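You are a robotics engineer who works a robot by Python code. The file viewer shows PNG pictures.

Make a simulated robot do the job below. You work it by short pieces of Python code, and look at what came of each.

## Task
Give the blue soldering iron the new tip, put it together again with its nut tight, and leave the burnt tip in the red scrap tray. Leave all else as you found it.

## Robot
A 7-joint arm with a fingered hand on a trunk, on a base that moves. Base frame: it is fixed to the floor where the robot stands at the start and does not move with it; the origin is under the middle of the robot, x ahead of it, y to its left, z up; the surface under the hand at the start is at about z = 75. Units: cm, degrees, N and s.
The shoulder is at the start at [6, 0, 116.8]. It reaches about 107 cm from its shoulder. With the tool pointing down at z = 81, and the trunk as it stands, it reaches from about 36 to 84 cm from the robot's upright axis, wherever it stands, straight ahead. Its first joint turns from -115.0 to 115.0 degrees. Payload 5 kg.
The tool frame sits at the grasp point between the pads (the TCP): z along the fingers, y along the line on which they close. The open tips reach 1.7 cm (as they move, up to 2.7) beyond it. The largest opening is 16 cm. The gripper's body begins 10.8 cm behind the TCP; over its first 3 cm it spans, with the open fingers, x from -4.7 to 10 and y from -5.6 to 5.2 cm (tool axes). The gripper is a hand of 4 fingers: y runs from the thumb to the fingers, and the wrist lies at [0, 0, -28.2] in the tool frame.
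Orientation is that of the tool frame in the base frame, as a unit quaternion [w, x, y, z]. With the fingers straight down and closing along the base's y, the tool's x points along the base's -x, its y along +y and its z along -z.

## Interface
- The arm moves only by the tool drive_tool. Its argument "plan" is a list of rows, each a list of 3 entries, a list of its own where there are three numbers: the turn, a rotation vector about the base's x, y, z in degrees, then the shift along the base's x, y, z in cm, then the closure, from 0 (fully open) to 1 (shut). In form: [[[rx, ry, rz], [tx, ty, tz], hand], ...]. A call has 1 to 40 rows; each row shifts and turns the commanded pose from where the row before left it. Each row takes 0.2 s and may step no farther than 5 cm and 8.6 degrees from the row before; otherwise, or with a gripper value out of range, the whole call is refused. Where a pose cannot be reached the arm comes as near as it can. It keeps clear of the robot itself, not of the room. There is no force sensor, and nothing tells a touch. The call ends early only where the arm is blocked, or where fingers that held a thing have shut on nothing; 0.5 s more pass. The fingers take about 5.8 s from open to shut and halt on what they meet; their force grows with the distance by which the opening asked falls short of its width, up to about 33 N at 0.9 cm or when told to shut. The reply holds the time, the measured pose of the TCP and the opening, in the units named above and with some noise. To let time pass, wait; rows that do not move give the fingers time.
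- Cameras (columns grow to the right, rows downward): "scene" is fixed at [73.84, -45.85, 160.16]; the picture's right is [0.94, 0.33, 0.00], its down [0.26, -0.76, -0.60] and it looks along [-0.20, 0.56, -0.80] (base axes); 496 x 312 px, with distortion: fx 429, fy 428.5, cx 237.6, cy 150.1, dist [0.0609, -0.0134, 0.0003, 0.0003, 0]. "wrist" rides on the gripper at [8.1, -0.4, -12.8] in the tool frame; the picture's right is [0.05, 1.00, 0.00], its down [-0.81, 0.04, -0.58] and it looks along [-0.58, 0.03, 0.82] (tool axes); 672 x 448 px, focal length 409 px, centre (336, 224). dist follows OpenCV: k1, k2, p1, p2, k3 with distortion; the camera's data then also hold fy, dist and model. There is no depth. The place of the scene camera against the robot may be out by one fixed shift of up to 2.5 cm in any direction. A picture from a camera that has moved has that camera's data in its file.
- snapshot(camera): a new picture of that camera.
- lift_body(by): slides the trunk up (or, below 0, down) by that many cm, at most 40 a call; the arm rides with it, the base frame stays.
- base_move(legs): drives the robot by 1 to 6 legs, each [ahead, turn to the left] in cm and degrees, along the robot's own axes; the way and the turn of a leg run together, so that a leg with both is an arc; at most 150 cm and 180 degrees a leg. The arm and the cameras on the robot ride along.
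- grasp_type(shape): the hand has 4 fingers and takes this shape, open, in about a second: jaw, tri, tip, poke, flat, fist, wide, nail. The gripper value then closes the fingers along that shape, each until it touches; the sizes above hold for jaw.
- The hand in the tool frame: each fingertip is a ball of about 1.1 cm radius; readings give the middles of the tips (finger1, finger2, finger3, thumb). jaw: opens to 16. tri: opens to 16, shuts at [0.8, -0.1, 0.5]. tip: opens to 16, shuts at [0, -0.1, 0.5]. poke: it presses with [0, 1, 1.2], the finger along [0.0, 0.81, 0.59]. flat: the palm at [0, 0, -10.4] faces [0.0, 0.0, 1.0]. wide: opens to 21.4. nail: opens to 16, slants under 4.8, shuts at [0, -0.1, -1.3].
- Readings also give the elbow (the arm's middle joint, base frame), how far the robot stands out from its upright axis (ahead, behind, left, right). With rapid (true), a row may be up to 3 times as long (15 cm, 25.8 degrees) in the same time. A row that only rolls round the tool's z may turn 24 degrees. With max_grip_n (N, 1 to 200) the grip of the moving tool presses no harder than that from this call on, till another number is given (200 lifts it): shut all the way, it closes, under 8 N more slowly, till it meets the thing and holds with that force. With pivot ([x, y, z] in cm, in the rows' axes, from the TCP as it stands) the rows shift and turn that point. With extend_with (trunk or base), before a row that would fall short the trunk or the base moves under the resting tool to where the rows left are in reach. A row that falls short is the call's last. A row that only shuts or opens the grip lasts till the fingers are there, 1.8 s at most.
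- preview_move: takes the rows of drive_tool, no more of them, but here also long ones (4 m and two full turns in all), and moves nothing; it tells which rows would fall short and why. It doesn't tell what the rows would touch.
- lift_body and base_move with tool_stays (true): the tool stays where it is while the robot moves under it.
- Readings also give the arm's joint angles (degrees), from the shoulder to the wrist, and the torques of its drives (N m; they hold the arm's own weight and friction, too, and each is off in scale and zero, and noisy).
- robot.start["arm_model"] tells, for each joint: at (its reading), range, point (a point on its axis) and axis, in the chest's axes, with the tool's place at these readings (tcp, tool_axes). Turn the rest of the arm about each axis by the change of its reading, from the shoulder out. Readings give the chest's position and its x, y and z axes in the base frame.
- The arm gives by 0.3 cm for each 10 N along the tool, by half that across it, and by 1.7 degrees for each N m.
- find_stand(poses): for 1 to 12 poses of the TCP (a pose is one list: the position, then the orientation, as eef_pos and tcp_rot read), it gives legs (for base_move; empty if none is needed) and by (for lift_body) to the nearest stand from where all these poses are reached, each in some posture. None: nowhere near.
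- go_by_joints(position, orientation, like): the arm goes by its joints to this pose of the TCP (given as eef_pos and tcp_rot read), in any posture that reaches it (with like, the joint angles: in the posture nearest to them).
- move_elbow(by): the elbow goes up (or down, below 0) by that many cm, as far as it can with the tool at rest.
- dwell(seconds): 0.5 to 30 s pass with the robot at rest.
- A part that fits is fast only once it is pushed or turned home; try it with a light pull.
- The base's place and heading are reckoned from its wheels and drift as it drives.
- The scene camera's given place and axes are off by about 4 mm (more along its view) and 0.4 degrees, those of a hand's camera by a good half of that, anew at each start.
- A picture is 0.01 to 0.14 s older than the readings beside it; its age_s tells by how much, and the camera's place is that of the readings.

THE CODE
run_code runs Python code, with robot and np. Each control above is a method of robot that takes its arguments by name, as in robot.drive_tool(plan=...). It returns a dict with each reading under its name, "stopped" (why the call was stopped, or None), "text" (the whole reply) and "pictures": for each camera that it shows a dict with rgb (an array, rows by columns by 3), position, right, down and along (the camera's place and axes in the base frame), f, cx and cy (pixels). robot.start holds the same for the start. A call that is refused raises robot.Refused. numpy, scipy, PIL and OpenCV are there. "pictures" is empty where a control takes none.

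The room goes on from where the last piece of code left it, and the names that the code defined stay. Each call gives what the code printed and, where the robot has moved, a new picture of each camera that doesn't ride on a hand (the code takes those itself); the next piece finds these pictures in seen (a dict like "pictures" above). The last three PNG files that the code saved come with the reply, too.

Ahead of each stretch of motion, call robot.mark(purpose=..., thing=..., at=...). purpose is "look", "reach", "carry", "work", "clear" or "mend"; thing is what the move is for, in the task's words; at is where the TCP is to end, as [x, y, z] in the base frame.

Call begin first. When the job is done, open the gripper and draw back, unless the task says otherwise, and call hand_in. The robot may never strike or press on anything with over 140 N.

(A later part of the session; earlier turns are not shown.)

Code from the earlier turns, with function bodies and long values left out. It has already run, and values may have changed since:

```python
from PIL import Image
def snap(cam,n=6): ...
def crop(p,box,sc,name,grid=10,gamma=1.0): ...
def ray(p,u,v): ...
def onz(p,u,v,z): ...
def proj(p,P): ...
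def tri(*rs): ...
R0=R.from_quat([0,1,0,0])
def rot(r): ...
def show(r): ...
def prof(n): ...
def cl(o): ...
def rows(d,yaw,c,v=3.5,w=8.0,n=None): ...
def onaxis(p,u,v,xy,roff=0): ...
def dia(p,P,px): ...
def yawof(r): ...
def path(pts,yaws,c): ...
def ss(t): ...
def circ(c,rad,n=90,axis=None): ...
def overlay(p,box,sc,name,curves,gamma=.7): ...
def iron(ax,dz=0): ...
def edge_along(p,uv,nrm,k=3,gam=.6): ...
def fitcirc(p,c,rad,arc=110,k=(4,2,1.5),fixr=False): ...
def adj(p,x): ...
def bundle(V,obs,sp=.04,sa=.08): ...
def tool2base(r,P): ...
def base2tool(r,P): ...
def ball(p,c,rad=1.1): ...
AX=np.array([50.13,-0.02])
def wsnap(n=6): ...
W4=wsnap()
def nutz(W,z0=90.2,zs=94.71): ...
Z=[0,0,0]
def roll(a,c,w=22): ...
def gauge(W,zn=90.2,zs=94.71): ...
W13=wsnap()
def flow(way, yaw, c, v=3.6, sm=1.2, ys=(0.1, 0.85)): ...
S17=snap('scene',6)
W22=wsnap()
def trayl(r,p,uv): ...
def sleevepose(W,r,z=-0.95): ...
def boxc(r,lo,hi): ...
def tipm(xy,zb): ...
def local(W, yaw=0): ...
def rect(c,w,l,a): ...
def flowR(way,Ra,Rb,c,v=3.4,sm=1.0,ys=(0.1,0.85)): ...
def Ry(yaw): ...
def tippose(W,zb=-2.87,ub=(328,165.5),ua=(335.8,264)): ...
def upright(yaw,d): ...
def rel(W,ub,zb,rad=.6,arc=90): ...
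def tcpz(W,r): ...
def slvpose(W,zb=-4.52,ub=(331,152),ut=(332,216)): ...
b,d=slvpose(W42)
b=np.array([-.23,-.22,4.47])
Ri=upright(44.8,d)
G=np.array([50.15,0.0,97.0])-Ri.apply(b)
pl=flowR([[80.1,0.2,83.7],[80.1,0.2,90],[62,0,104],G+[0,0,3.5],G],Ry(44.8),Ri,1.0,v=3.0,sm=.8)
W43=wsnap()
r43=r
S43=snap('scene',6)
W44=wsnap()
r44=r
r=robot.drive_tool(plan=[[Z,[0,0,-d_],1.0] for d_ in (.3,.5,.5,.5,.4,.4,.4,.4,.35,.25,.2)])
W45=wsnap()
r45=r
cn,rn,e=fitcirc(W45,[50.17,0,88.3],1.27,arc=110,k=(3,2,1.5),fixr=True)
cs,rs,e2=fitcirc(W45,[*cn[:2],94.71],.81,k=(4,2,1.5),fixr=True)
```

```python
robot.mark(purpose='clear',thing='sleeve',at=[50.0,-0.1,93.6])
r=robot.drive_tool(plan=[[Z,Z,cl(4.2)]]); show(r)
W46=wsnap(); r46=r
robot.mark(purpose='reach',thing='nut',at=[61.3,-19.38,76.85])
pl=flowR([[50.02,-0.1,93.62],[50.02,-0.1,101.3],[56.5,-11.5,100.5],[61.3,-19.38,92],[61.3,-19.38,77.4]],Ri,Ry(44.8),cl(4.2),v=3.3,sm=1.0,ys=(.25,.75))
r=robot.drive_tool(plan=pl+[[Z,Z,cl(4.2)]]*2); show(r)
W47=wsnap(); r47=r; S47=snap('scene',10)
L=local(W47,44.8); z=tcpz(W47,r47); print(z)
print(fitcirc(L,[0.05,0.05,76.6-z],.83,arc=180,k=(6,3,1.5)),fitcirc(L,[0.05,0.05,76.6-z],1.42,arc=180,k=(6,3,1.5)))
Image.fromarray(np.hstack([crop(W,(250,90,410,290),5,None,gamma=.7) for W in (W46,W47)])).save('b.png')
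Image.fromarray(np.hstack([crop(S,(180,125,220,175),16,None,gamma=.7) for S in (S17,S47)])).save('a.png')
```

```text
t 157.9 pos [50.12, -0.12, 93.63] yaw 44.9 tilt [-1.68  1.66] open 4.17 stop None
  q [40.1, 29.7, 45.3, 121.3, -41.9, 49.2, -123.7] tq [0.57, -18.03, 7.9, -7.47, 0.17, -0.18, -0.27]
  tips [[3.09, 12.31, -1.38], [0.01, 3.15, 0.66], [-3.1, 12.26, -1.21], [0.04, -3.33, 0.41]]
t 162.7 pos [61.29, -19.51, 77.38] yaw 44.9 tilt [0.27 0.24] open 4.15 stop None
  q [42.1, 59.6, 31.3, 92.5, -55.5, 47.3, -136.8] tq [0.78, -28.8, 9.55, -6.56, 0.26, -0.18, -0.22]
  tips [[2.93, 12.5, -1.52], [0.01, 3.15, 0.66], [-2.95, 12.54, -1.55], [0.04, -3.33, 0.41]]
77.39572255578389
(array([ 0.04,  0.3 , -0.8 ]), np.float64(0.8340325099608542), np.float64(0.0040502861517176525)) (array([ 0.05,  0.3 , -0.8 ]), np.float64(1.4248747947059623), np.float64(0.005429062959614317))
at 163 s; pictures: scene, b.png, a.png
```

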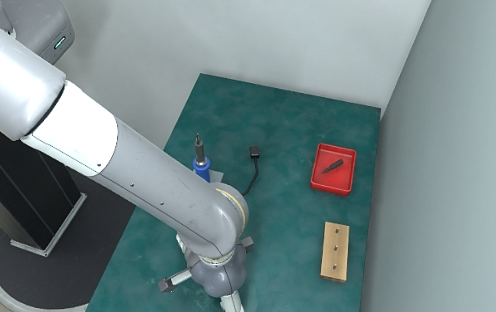

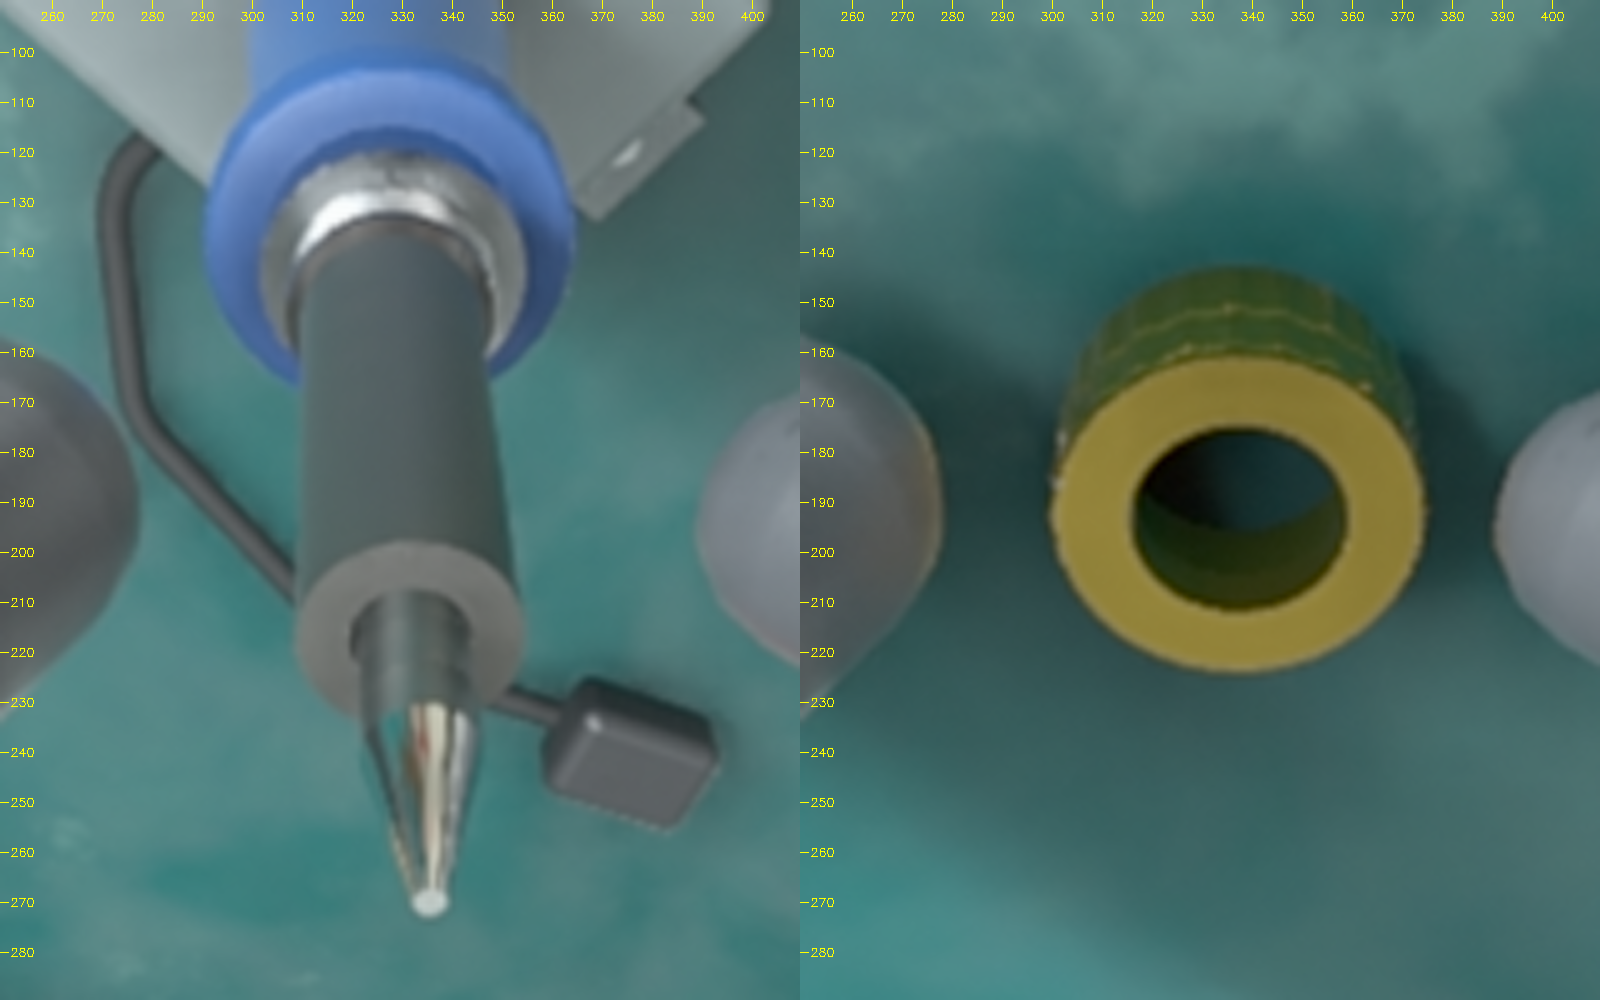

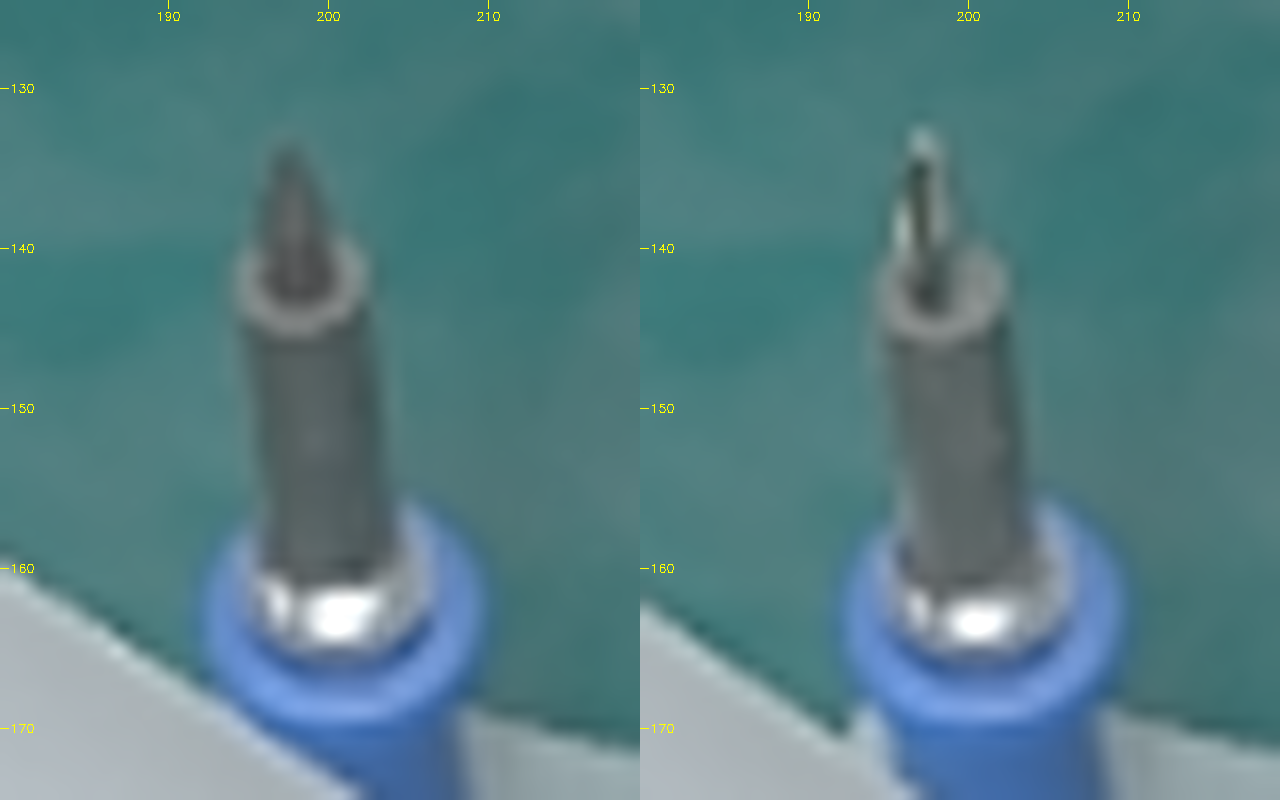

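```python
r=robot.drive_tool(plan=[[Z,[0,.14,-.3],cl(3.6)],[Z,[0,.1,-.27],cl(3.6)],[Z,Z,1.0]],max_grip_n=12); show(r)
W48=wsnap(); r48=r
robot.mark(purpose='carry',thing='nut',at=[61.3,-19.2,79])
r=robot.drive_tool(plan=[[Z,[0,0,d_],1.0] for d_ in (.3,.6,.7,.5)]); show(r)
W49=wsnap(); r49=r
Image.fromarray(np.hstack([crop(W,(270,120,400,250),6,None,gamma=.7) for W in (W48,W49)])).save('b.png')
```

```text
t 164.9 pos [61.28, -19.31, 76.84] yaw 44.9 tilt [0.27 0.24] open 2.47 stop None
  q [41.7, 60.0, 31.0, 92.5, -55.7, 46.6, -136.1] tq [0.98, -28.09, 8.8, -6.0, 0.3, -0.01, -0.35]
  tips [[3.0, 10.73, -0.09], [0.01, 2.08, 0.6], [-3.0, 11.13, -0.43], [0.03, -2.42, 0.48]]
t 166.2 pos [61.26, -19.13, 78.94] yaw 44.9 tilt [0.27 0.24] open 2.47 stop None
  q [42.4, 57.7, 32.0, 93.4, -54.9, 48.3, -137.3] tq [1.14, -28.49, 9.77, -6.83, 0.22, -0.12, -0.33]
  tips [[3.06, 10.13, 0.29], [0.01, 2.08, 0.6], [-3.01, 9.97, 0.31], [0.03, -2.39, 0.23]]
at 166 s; pictures: scene, b.png
```

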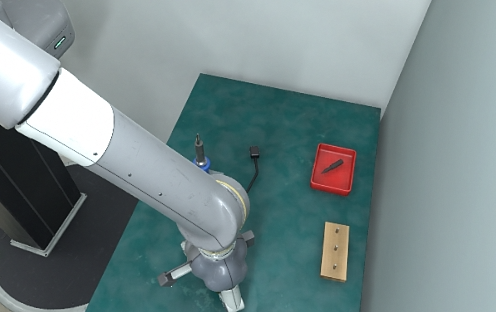

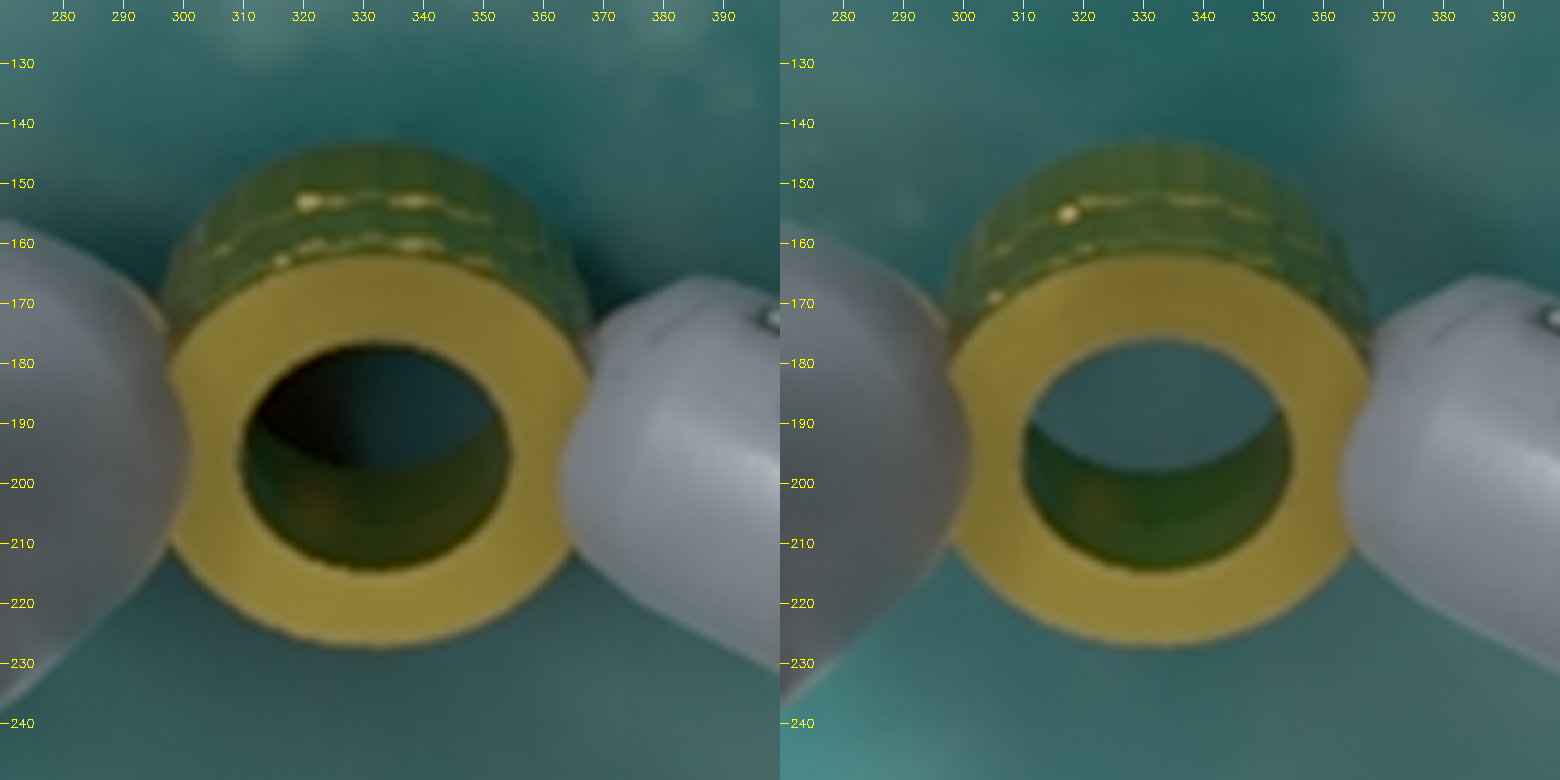

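```python
L=local(W49,0); cn,_,e=fitcirc(L,[0,0,-.24],.83,arc=180,k=(6,3,1.5)); nb=R0.inv().apply(cn); print(nb,_,e)
G=np.array([50.12,-0.04,96.9])-Ry(75).apply(nb); print(G)
pl=flowR([[61.28,-19.2,78.93],[60.5,-17.5,95],[56,-10,102],G+[0,0,5],G],Ry(44.9),Ry(75),1.0,v=3.0,sm=.8)
t=robot.preview_move(plan=pl)['text']; assert t.startswith('every row'),t
robot.mark(purpose='carry',thing='nut',at=[float(x) for x in G])
r=robot.drive_tool(plan=pl+[[Z,Z,1.0]]*2); show(r)
W50=wsnap(); r50=r; S50=snap('scene',10)
def nrel(W,r):
    z=tcpz(W,r)
    cn,rn,e=fitcirc(W,[50.17,0,88.3],1.27,arc=110,k=(3,2,1.5),fixr=True)
    ct,rt,e2=fitcirc(W,onz(W,332.5,196.5,z-.24),1.42,arc=60,k=(3,2,1.5),fixr=True)
    print('z',round(z,2),'neck',cn,'nut',ct,'need',np.round((cn-ct)[:2],3).tolist(),np.round([e*100,e2*100],1),proj(W,ct)); return cn,ct
cn,ct=nrel(W50,r50)
overlay(W50,(275,65,390,240),7,'b.png',[circ(cn,1.27),circ([*ct[:2],89.3],.96),circ([*ct[:2],92],.8),circ(ct,1.42)])
crop(S50,(180,120,225,175),16,'a.png',gamma=.7)
```

```text
[-0.01 -0.02  0.24] 0.8436816091603639 0.004338580665698699
[50.1  -0.04 97.14]
t 170.9 pos [50.01, -0.05, 97.0] yaw 74.7 tilt [-0.12  0.34] open 2.47 stop None
  q [46.8, 27.1, 54.1, 121.7, -44.6, 53.6, -152.5] tq [1.01, -16.98, 8.07, -8.01, 0.17, -0.21, -0.25]
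  tips [[3.03, 10.19, 0.32], [0.01, 2.08, 0.6], [-3.01, 9.97, 0.31], [0.03, -2.39, 0.23]]
z 97.19 neck [50.03  0.07 88.3 ] nut [49.9  -0.03 96.95] need [0.13, 0.105] [0.6 0.4] [[332.59 196.15]]
at 171 s; pictures: scene, b.png, a.png
```

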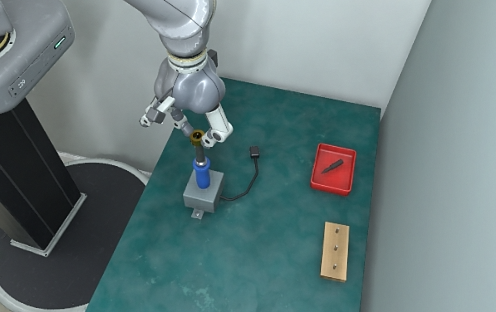

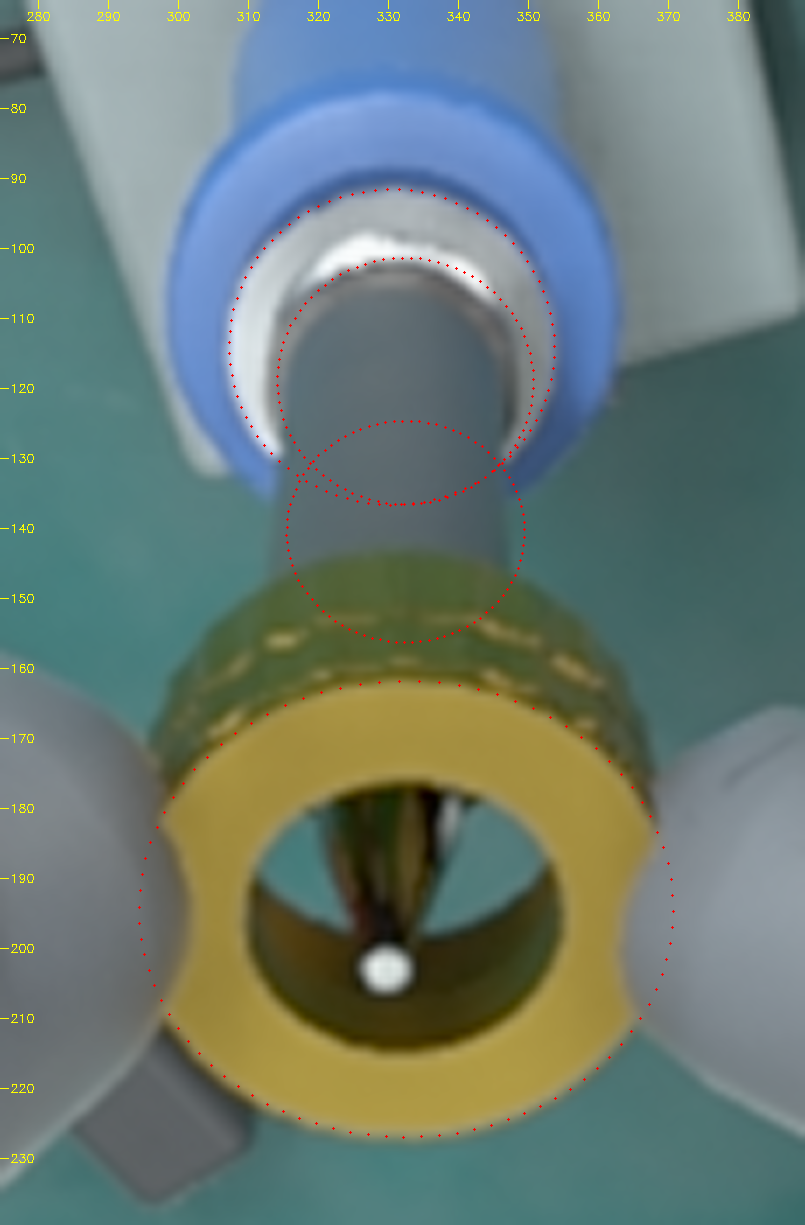

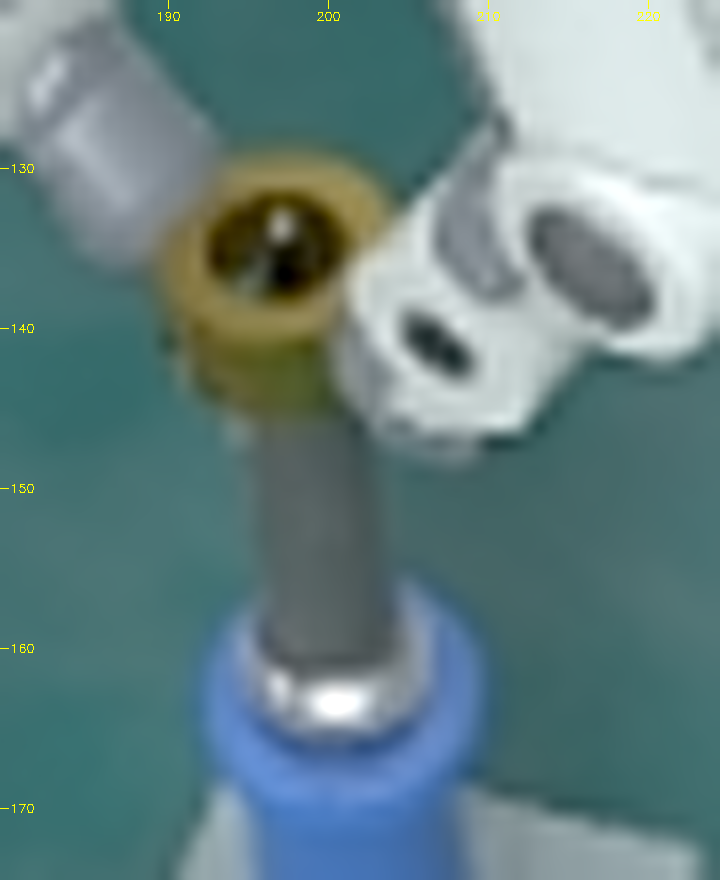

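```python
robot.mark(purpose='work',thing='nut (slide down the sleeve)',at=[50.15,0,91.0])
r=robot.drive_tool(plan=[[Z,[.07,.03,-.2],1.0],[Z,[.04,.01,-.3],1.0],[Z,[0,0,-.3],1.0],[Z,[0,0,-.25],1.0],[Z,[0,0,-.15],1.0]]); show(r)
W51=wsnap(); r51=r
cn,ct=nrel(W51,r51)
overlay(W51,(275,65,390,240),7,'b.png',[circ(cn,1.27),circ([*ct[:2],89.3],.96),circ([*ct[:2],97.35],.13,12),circ(ct,1.42),circ([*ct[:2],94.7],.81)])
```

```text
t 172.2 pos [50.19, 0.05, 96.08] yaw 74.6 tilt [-0.19  0.43] open 2.47 stop None
  q [45.4, 28.5, 52.7, 121.7, -45.9, 52.3, -150.7] tq [0.24, -17.28, 7.71, -7.37, 0.15, -0.21, -0.24]
  tips [[3.03, 10.19, 0.32], [0.01, 2.08, 0.6], [-3.01, 9.97, 0.31], [0.03, -2.39, 0.23]]
z 96.04 neck [50.11  0.1  88.3 ] nut [50.14  0.01 95.8 ] need [-0.026, 0.094] [0.9 0.4] [[332.53 196.15]]
at 172 s; pictures: scene, b.png
```

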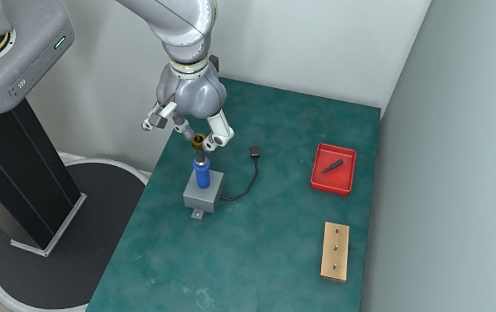

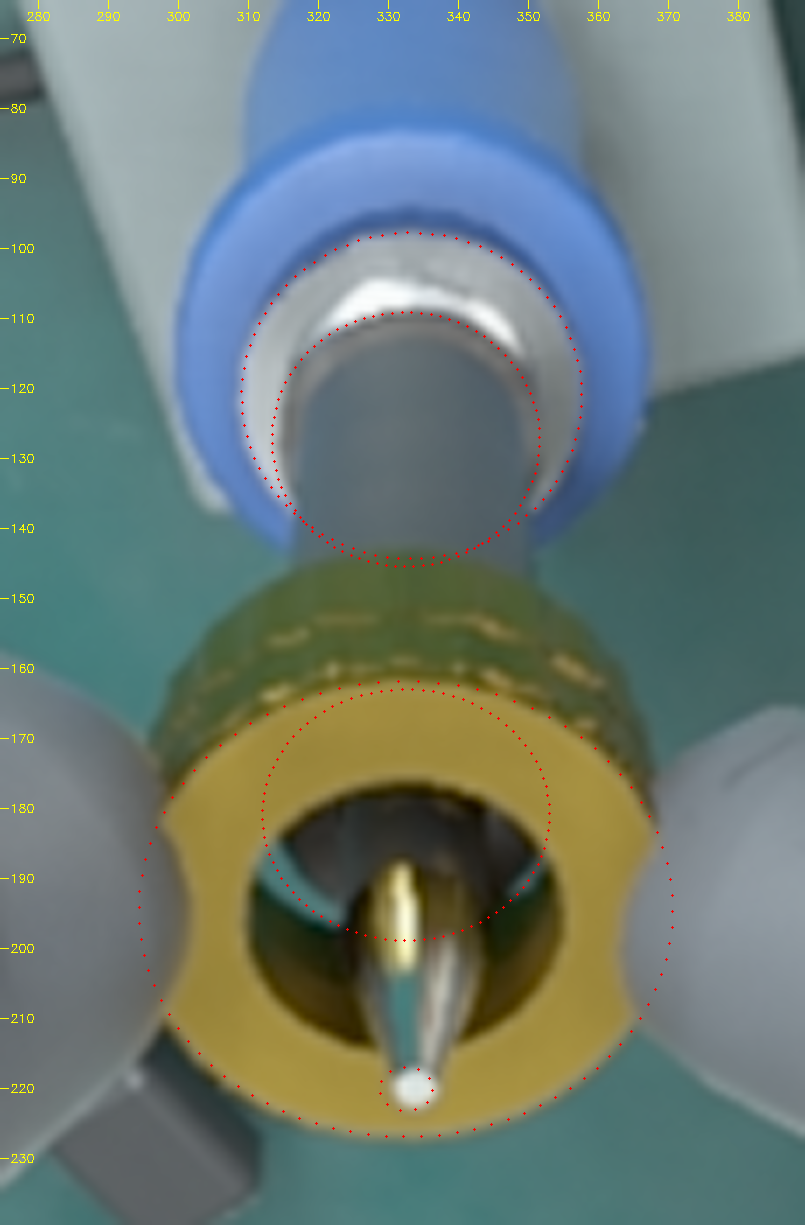

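```python
r=robot.drive_tool(plan=[[Z,[-.04,-.01,-.15],1.0]]+[[Z,[0,0,-.18],1.0]]*6); show(r)
W52=wsnap(); r52=r
cn,ct=nrel(W52,r52)
overlay(W52,(275,75,390,260),7,'b.png',[circ(cn,1.27),circ([*ct[:2],97.35],.13,12)])
```

```text
t 174.0 pos [50.29, -0.04, 94.63] yaw 74.6 tilt [-0.19  0.43] open 2.47 stop None
  q [44.1, 29.8, 51.2, 122.1, -47.1, 50.6, -148.9] tq [0.23, -18.05, 8.54, -8.09, 0.19, -0.04, -0.23]
  tips [[3.03, 10.19, 0.32], [0.01, 2.08, 0.6], [-3.01, 9.97, 0.31], [0.03, -2.39, 0.23]]
z 94.64 neck [50.15 -0.   88.3 ] nut [50.2  -0.05 94.4 ] need [-0.049, 0.048] [0.5 0.4] [[332.56 196.35]]
at 174 s; pictures: scene, b.png
```

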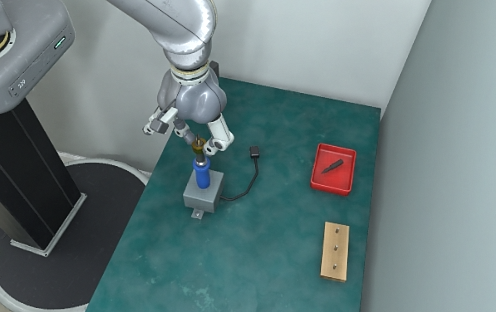

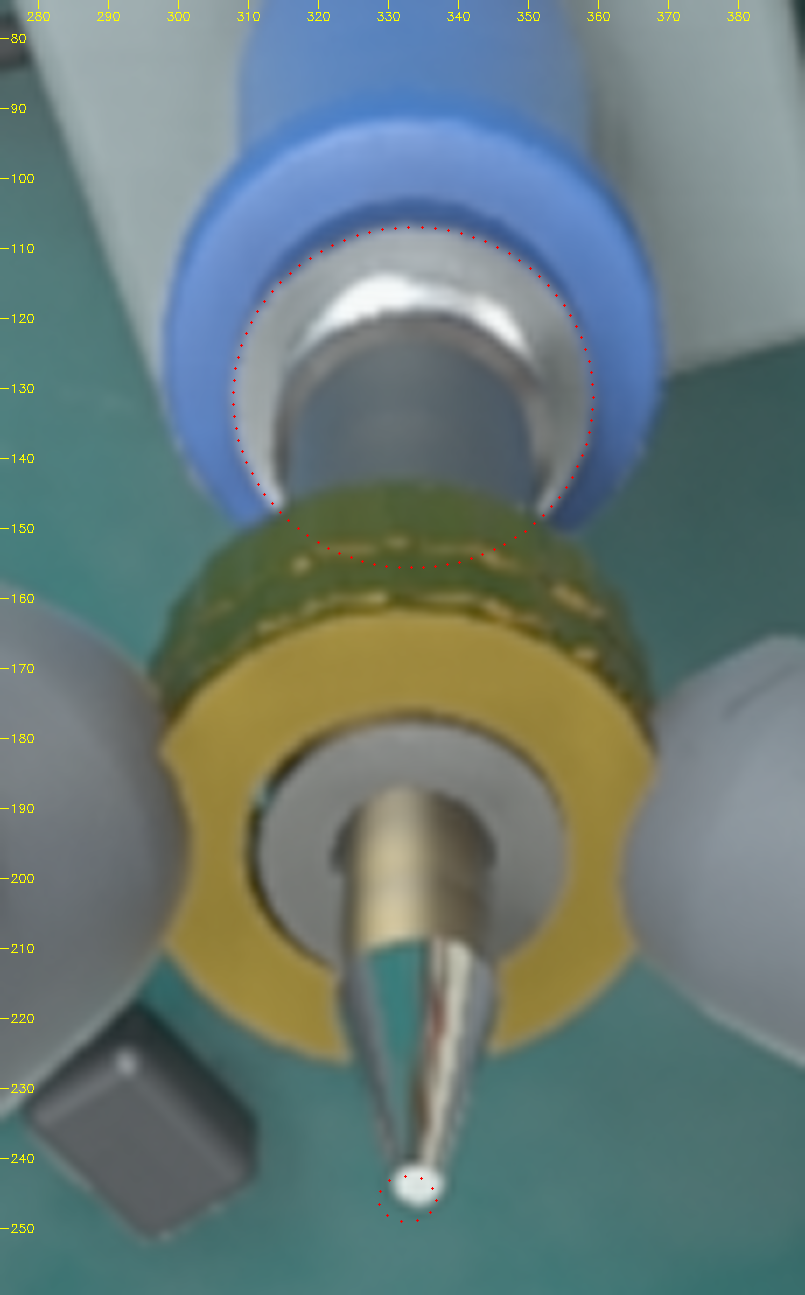

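```python
r=robot.drive_tool(plan=[[Z,[-.04,.01,-.3],1.0],[Z,[-.02,.01,-.5],1.0]]+[[Z,[0,0,-d_],1.0] for d_ in (.6,.6,.5,.4,.3,.25,.2,.2,.2)]); show(r)
W53=wsnap(); r53=r; gauge(W53,90.7)
Image.fromarray(np.hstack([crop(W,(275,110,385,230),7,None,gamma=.6) for W in (W13,W53)])).save('b.png')
```

```text
t 176.4 pos [50.14, 0.09, 90.64] yaw 74.6 tilt [-0.19  0.43] open 2.44 stop None
  q [40.0, 34.1, 46.5, 122.8, -51.2, 45.7, -143.1] tq [-0.72, -17.7, 8.34, -5.48, 0.45, -0.05, -0.23]
  tips [[3.03, 10.19, 0.32], [0.01, 2.08, 0.6], [-3.01, 9.97, 0.31], [0.01, -2.42, 0.44]]
collar [50.04 -0.16 87.8 ] sleeve [50.02 -0.15 94.71] sleeve z(collar) 94.716 nut z(sleeve) 90.683 [0.6 0.6 0.5]
at 176 s; pictures: scene, b.png
```

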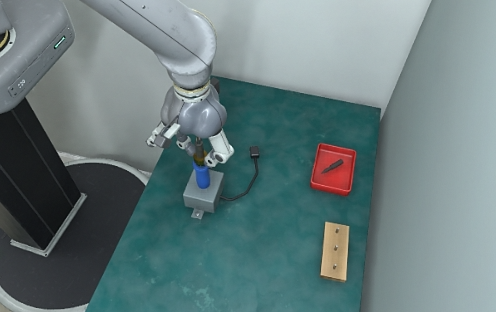

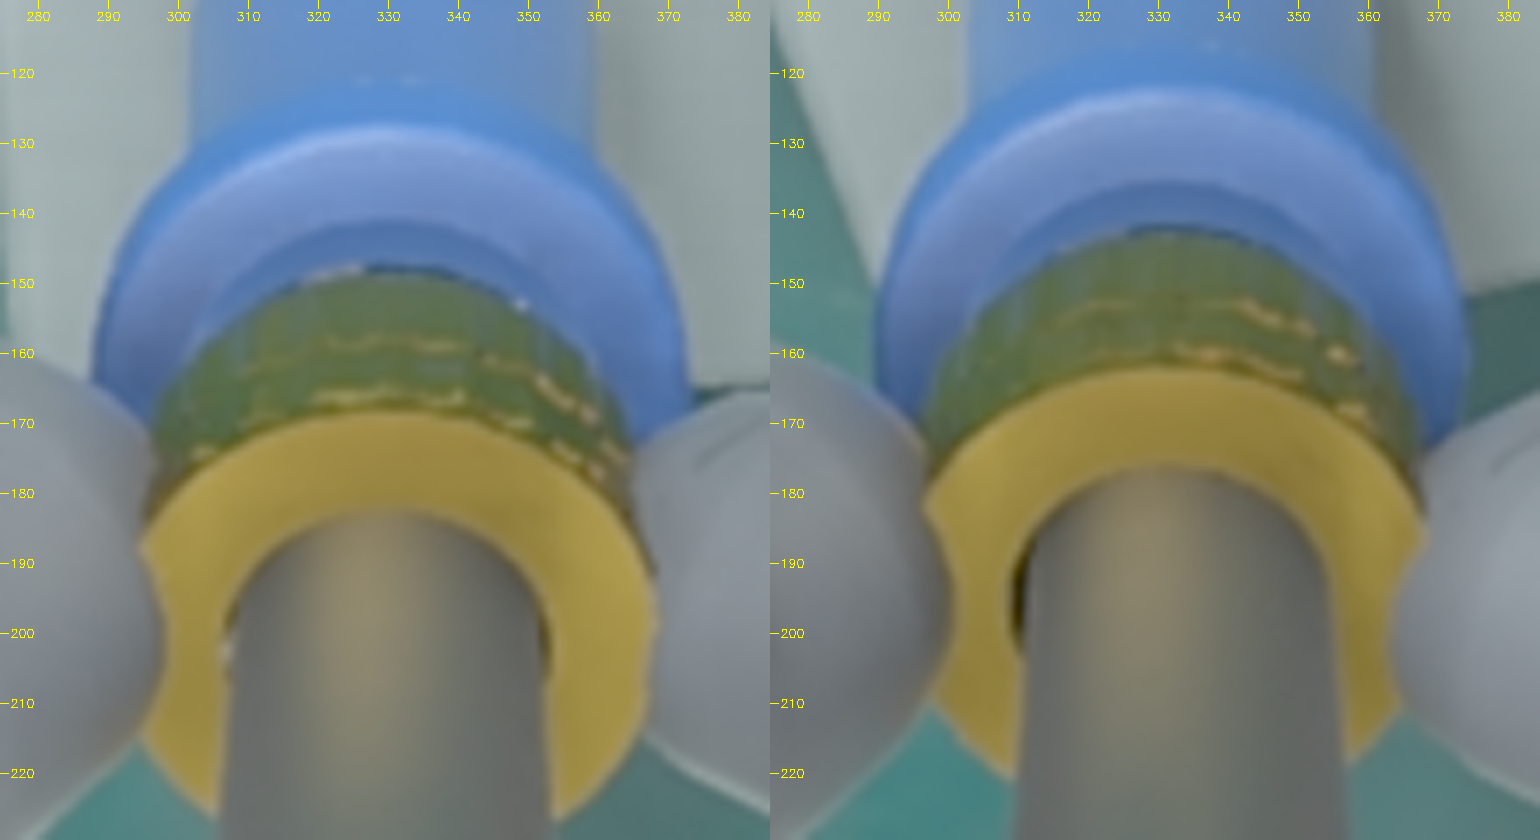

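```python
robot.mark(purpose='work',thing='nut (screw on)',at=[50.12,0,90.4])
r=robot.drive_tool(plan=rows([-.03,0,-.2],-85,1.0,w=8.4)+roll(-260,1.0,w=14)); show(r)
W54=wsnap(); r54=r; gauge(W54,90.58)
Image.fromarray(np.hstack([crop(W,(275,110,385,230),7,None,gamma=.6) for W in (W53,W54)])).save('b.png')
```

```text
t 183.3 pos [50.13, 0.09, 90.55] yaw 90.0 tilt [0.24 0.08] open 2.47 stop None
  q [-28.2, 29.0, -32.4, 123.2, 17.0, 40.3, 145.9] tq [0.02, -16.89, -0.72, -6.07, 0.04, -0.05, -0.24]
  tips [[2.99, 10.64, -0.02], [0.05, 2.04, 0.58], [-3.06, 9.5, 0.33], [0.01, -2.42, 0.44]]
collar [50.19  0.03 87.8 ] sleeve [50.17  0.05 94.71] sleeve z(collar) 94.735 nut z(sleeve) 90.551 [1.3 0.5 0.5]
at 183 s; pictures: scene, b.png
```

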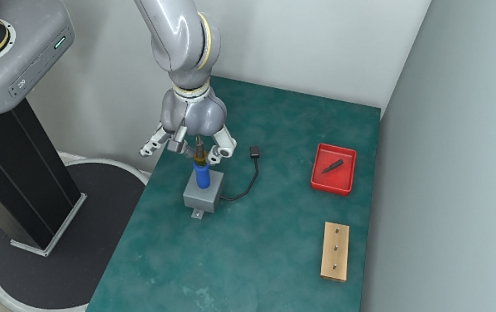

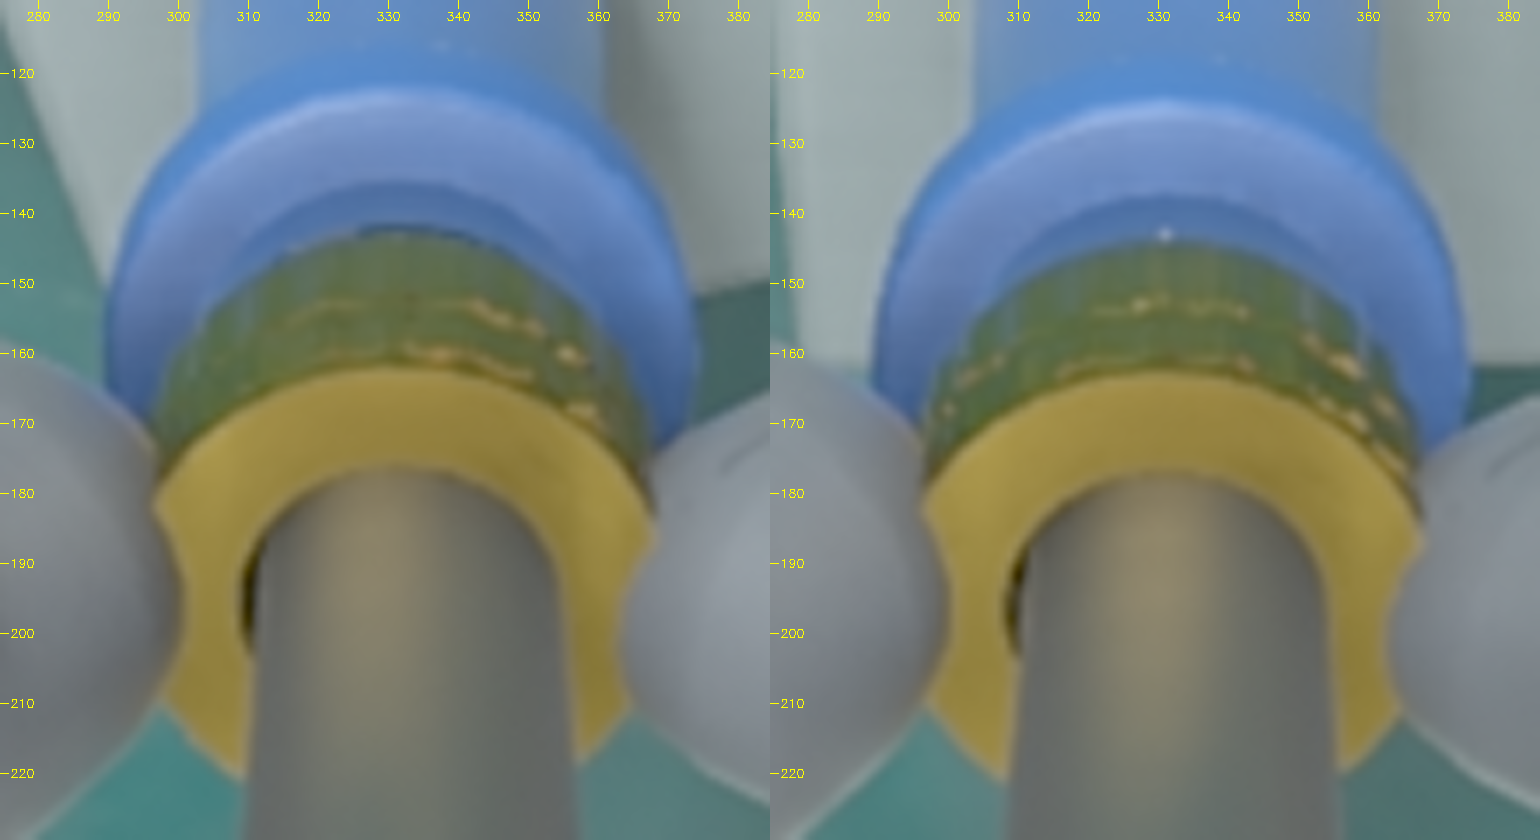

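```python
Ws=[]
for dz,zn in ((-.27,90.44),(0,90.32)):
    robot.mark(purpose='work',thing='nut (wind the wrist back for the next turn)',at=[50.12,0,zn-.25])
    r=robot.drive_tool(plan=[[Z,Z,cl(4.2)]]+roll(354,cl(4.2))+[[[0,0,6],[0,0,dz],cl(4.2)]]); show(r)
    assert r['stopped'] is None and np.linalg.norm(np.array(r['eef_pos'][:2])-AX)<.35
    robot.mark(purpose='work',thing='nut (screw on)',at=[50.12,0,zn-.35])
    r=robot.drive_tool(plan=[[Z,Z,1.0],[[0,0,-6],[0,0,-.11],1.0]]+roll(-354,1.0,w=16),max_grip_n=30); show(r)
    W=wsnap(); Ws.append(W); gauge(W,zn)
    assert r['stopped'] is None
Image.fromarray(np.hstack([crop(W,(275,110,385,230),7,None,gamma=.6) for W in Ws])).save('b.png')
```

```text
t 188.4 pos [50.07, 0.0, 90.2] yaw 89.8 tilt [-0.08  0.08] open 4.09 stop None
  q [41.9, 35.9, 48.9, 123.0, -55.0, 46.7, -155.7] tq [0.46, -17.7, 9.42, -6.15, 0.07, -0.2, -0.35]
  tips [[3.03, 12.36, -1.5], [-0.01, 3.07, 0.64], [-2.98, 12.35, -1.32], [0.01, -3.38, 0.42]]
t 195.0 pos [50.16, -0.01, 89.98] yaw 90.0 tilt [-0.41  0.08] open 2.22 stop None
  q [-28.5, 30.2, -32.8, 122.7, 18.0, 40.7, 144.9] tq [1.32, -20.3, -1.7, -6.94, -0.13, -0.68, -0.18]
  tips [[3.02, 9.39, 0.32], [-0.04, 2.01, 0.62], [-3.02, 9.92, 0.3], [0.01, -2.25, 0.32]]
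collar [50.2  -0.08 87.8 ] sleeve [50.17 -0.03 94.71] sleeve z(collar) 94.753 nut z(sleeve) 90.418 [0.8 0.4 0.5]
t 200.2 pos [50.13, -0.02, 90.04] yaw 90.2 tilt [-0.08  0.08] open 4.15 stop None
  q [41.6, 35.9, 48.5, 123.0, -55.2, 46.4, -155.6] tq [0.7, -18.37, 8.79, -5.94, 0.16, -0.16, -0.22]
  tips [[3.0, 12.39, -1.5], [0.04, 3.09, 0.59], [-3.01, 12.45, -1.37], [-0.03, -3.35, 0.37]]
t 207.2 pos [50.19, -0.05, 89.94] yaw 89.7 tilt [-0.32  0.16] open 2.3 stop None
  q [-28.8, 30.4, -33.2, 122.7, 18.7, 40.8, 144.3] tq [0.52, -19.93, -0.95, -7.07, 0.1, 0.03, -0.3]
  tips [[2.99, 9.42, 0.47], [-0.01, 2.03, 0.71], [-2.94, 9.62, 0.34], [0.11, -2.32, 0.19]]
collar [50.04 -0.07 87.8 ] sleeve [50.03 -0.04 94.71] sleeve z(collar) 94.731 nut z(sleeve) 90.337 [1.1 0.5 0.4]
at 207 s; pictures: scene, b.png
```

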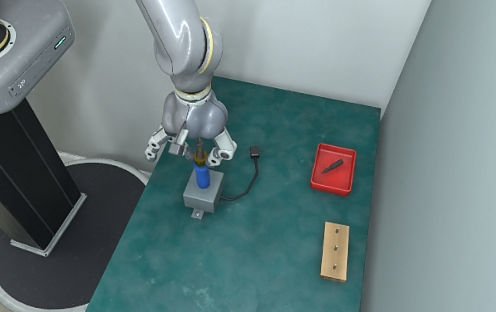

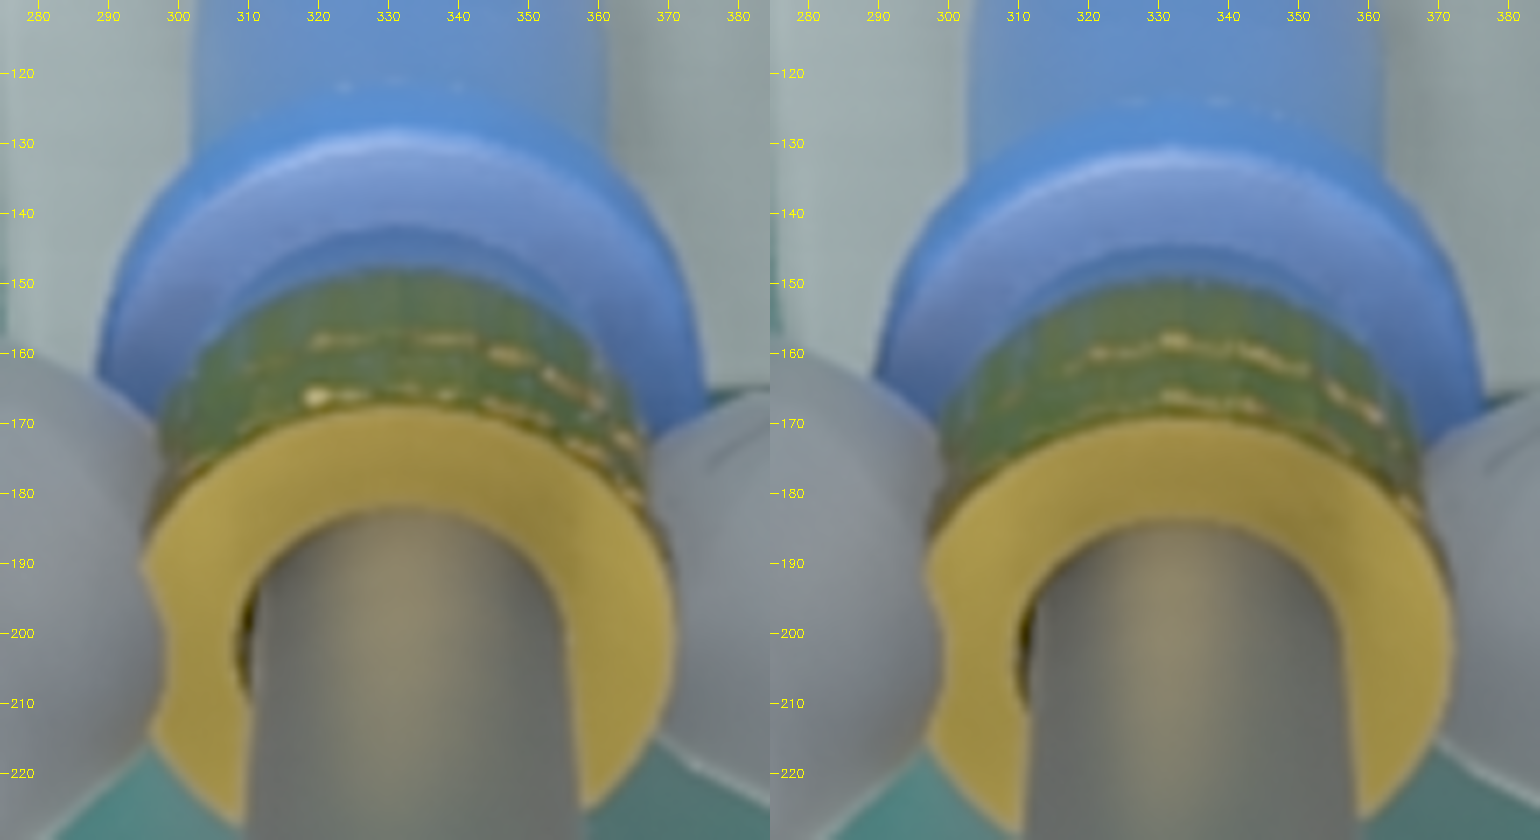

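```python
robot.mark(purpose='work',thing='nut (wind the wrist back for the next turn)',at=[50.12,0,89.95])
r=robot.drive_tool(plan=[[Z,Z,cl(4.2)]]+roll(354,cl(4.2))+[[[0,0,6],[-.05,0,-.02],cl(4.2)]]); show(r)
robot.mark(purpose='work',thing='nut (tighten)',at=[50.12,0,89.85])
r=robot.drive_tool(plan=[[Z,Z,1.0],[[0,0,-6],[0,0,-.1],1.0]]+roll(-314,1.0,w=15),max_grip_n=30); show(r)
W56=wsnap(); gauge(W56,90.22)
Image.fromarray(np.hstack([crop(W,(275,110,385,230),7,None,gamma=.6) for W in (W4,W56)])).save('b.png')
```

```text
t 212.6 pos [50.06, 0.03, 90.06] yaw 89.9 tilt [0. 0.] open 4.3 stop None
  q [41.6, 36.1, 48.6, 123.1, -55.7, 46.3, -154.9] tq [-0.42, -19.11, 8.13, -5.86, 0.17, -0.14, -0.33]
  tips [[2.98, 12.45, -1.45], [-0.04, 3.18, 0.58], [-3.03, 12.5, -1.48], [0.12, -3.37, 0.37]]
t 218.8 pos [50.13, 0.01, 89.95] yaw 129.7 tilt [-0.15 -0.06] open 2.37 stop None
  q [-19.9, 28.0, -22.6, 122.9, 9.4, 37.8, 114.0] tq [0.32, -20.71, 0.46, -8.19, 0.22, -0.03, -0.39]
  tips [[3.07, 10.01, 0.34], [0.02, 1.95, 0.55], [-2.96, 9.43, 0.41], [0.11, -2.38, 0.3]]
collar [50.18  0.03 87.8 ] sleeve [50.14  0.1  94.71] sleeve z(collar) 94.785 nut z(sleeve) 90.165 [1.3 0.6 0.5]
at 219 s; pictures: scene, b.png
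```

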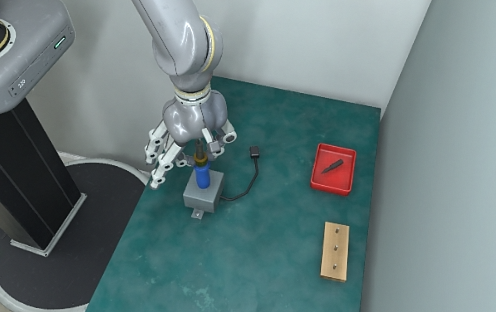

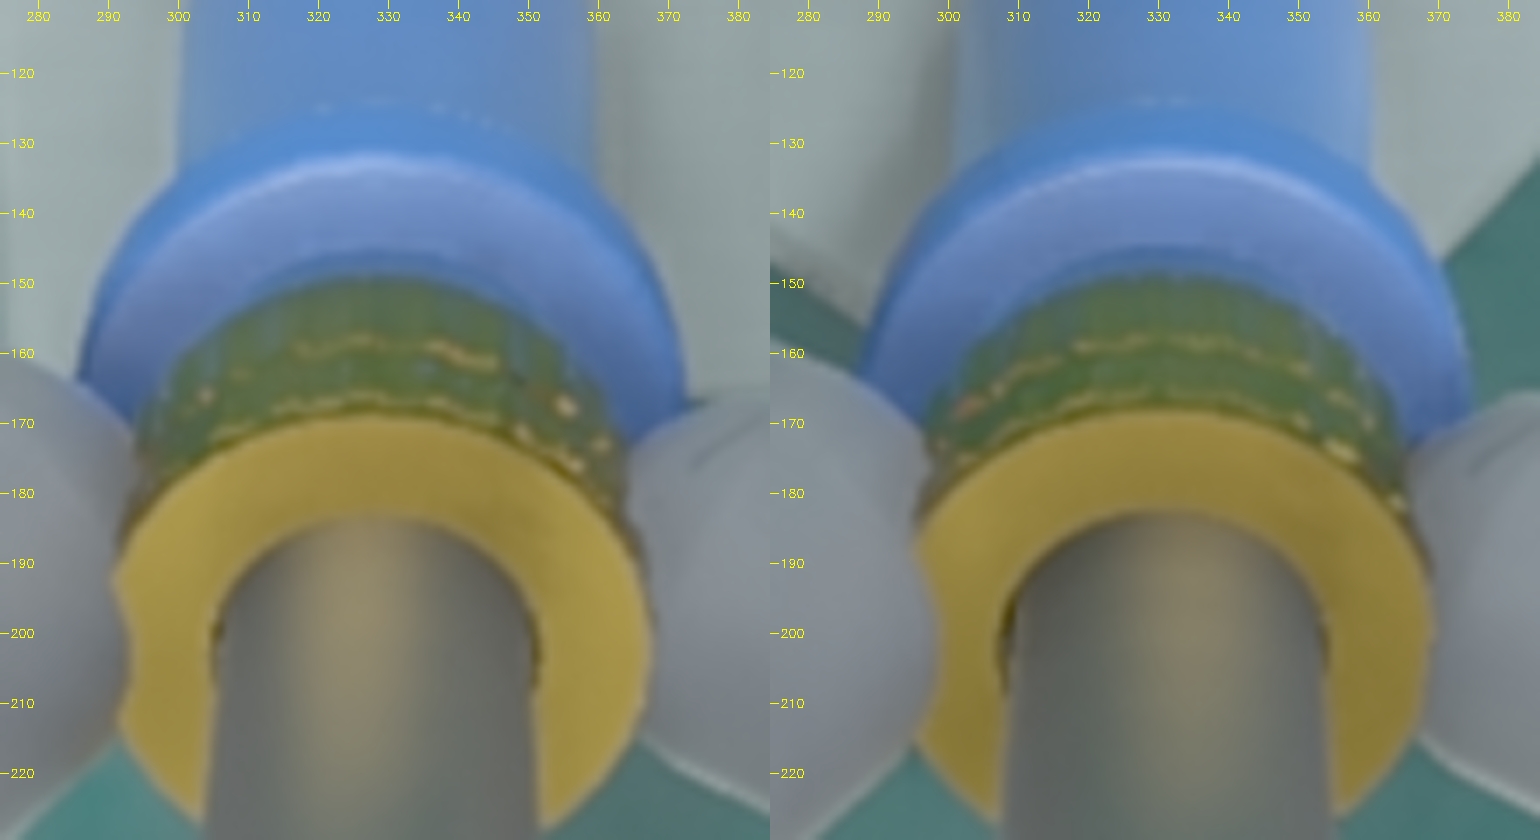

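```python
Ws=[]
for i in range(3):
    r=robot.drive_tool(plan=[[[0,0,-8.4],Z,1.0]]*3); show(r)
    Ws.append(wsnap()); gauge(Ws[-1],90.2)
    if r['stopped'] or r['joint torques'][6]>0.0: break
print([l for l in r['text'].split('\n') if 'allow' in l])
Image.fromarray(np.hstack([crop(W,(280,110,380,230),5,None,gamma=.6) for W in Ws])).save('b.png')
```

```text
t 219.7 pos [50.13, 0.05, 89.95] yaw 104.8 tilt [-0.16 -0.02] open 2.37 stop None
  q [-25.5, 29.3, -29.1, 122.9, 15.2, 39.2, 133.3] tq [-0.52, -21.18, -0.74, -7.93, 0.35, -0.34, -0.24]
  tips [[3.07, 10.01, 0.34], [0.02, 1.95, 0.55], [-2.96, 9.43, 0.41], [0.11, -2.38, 0.3]]
collar [50.08 -0.11 87.8 ] sleeve [50.05 -0.08 94.71] sleeve z(collar) 94.756 nut z(sleeve) 90.205 [1.1 0.6 0.5]
t 220.7 pos [50.12, 0.04, 89.91] yaw 79.6 tilt [-0.15  0.18] open 2.37 stop None
  q [-31.1, 31.1, -35.8, 122.9, 21.1, 41.1, 152.3] tq [0.83, -20.85, -2.38, -8.11, 0.27, -0.12, -0.1]
  tips [[3.07, 10.01, 0.34], [0.02, 1.95, 0.55], [-2.96, 9.43, 0.41], [0.11, -2.38, 0.3]]
collar [50.05 -0.11 87.8 ] sleeve [50.06  0.01 94.71] sleeve z(collar) 94.826 nut z(sleeve) 90.128 [1.1 0.5 0.6]
t 221.7 pos [49.99, -0.36, 89.93] yaw 54.4 tilt [-0.    0.26] open 2.33 stop None
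  q [-43.4, 37.6, -51.3, 123.5, 34.2, 47.8, 163.1] tq [-1.52, -20.4, -1.38, -9.27, 1.16, 0.57, -0.07]
  tips [[3.07, 10.01, 0.34], [-0.04, 1.88, 0.51], [-2.96, 9.43, 0.41], [0.11, -2.38, 0.3]]
collar [50.17 -0.05 87.8 ] sleeve [50.19  0.01 94.71] sleeve z(collar) 94.770 nut z(sleeve) 90.210 [0.8 0.7 0.7]
["joints allow a turn about the tool's z of: [60.0, -360.0]"]
at 222 s; pictures: scene, b.png
```

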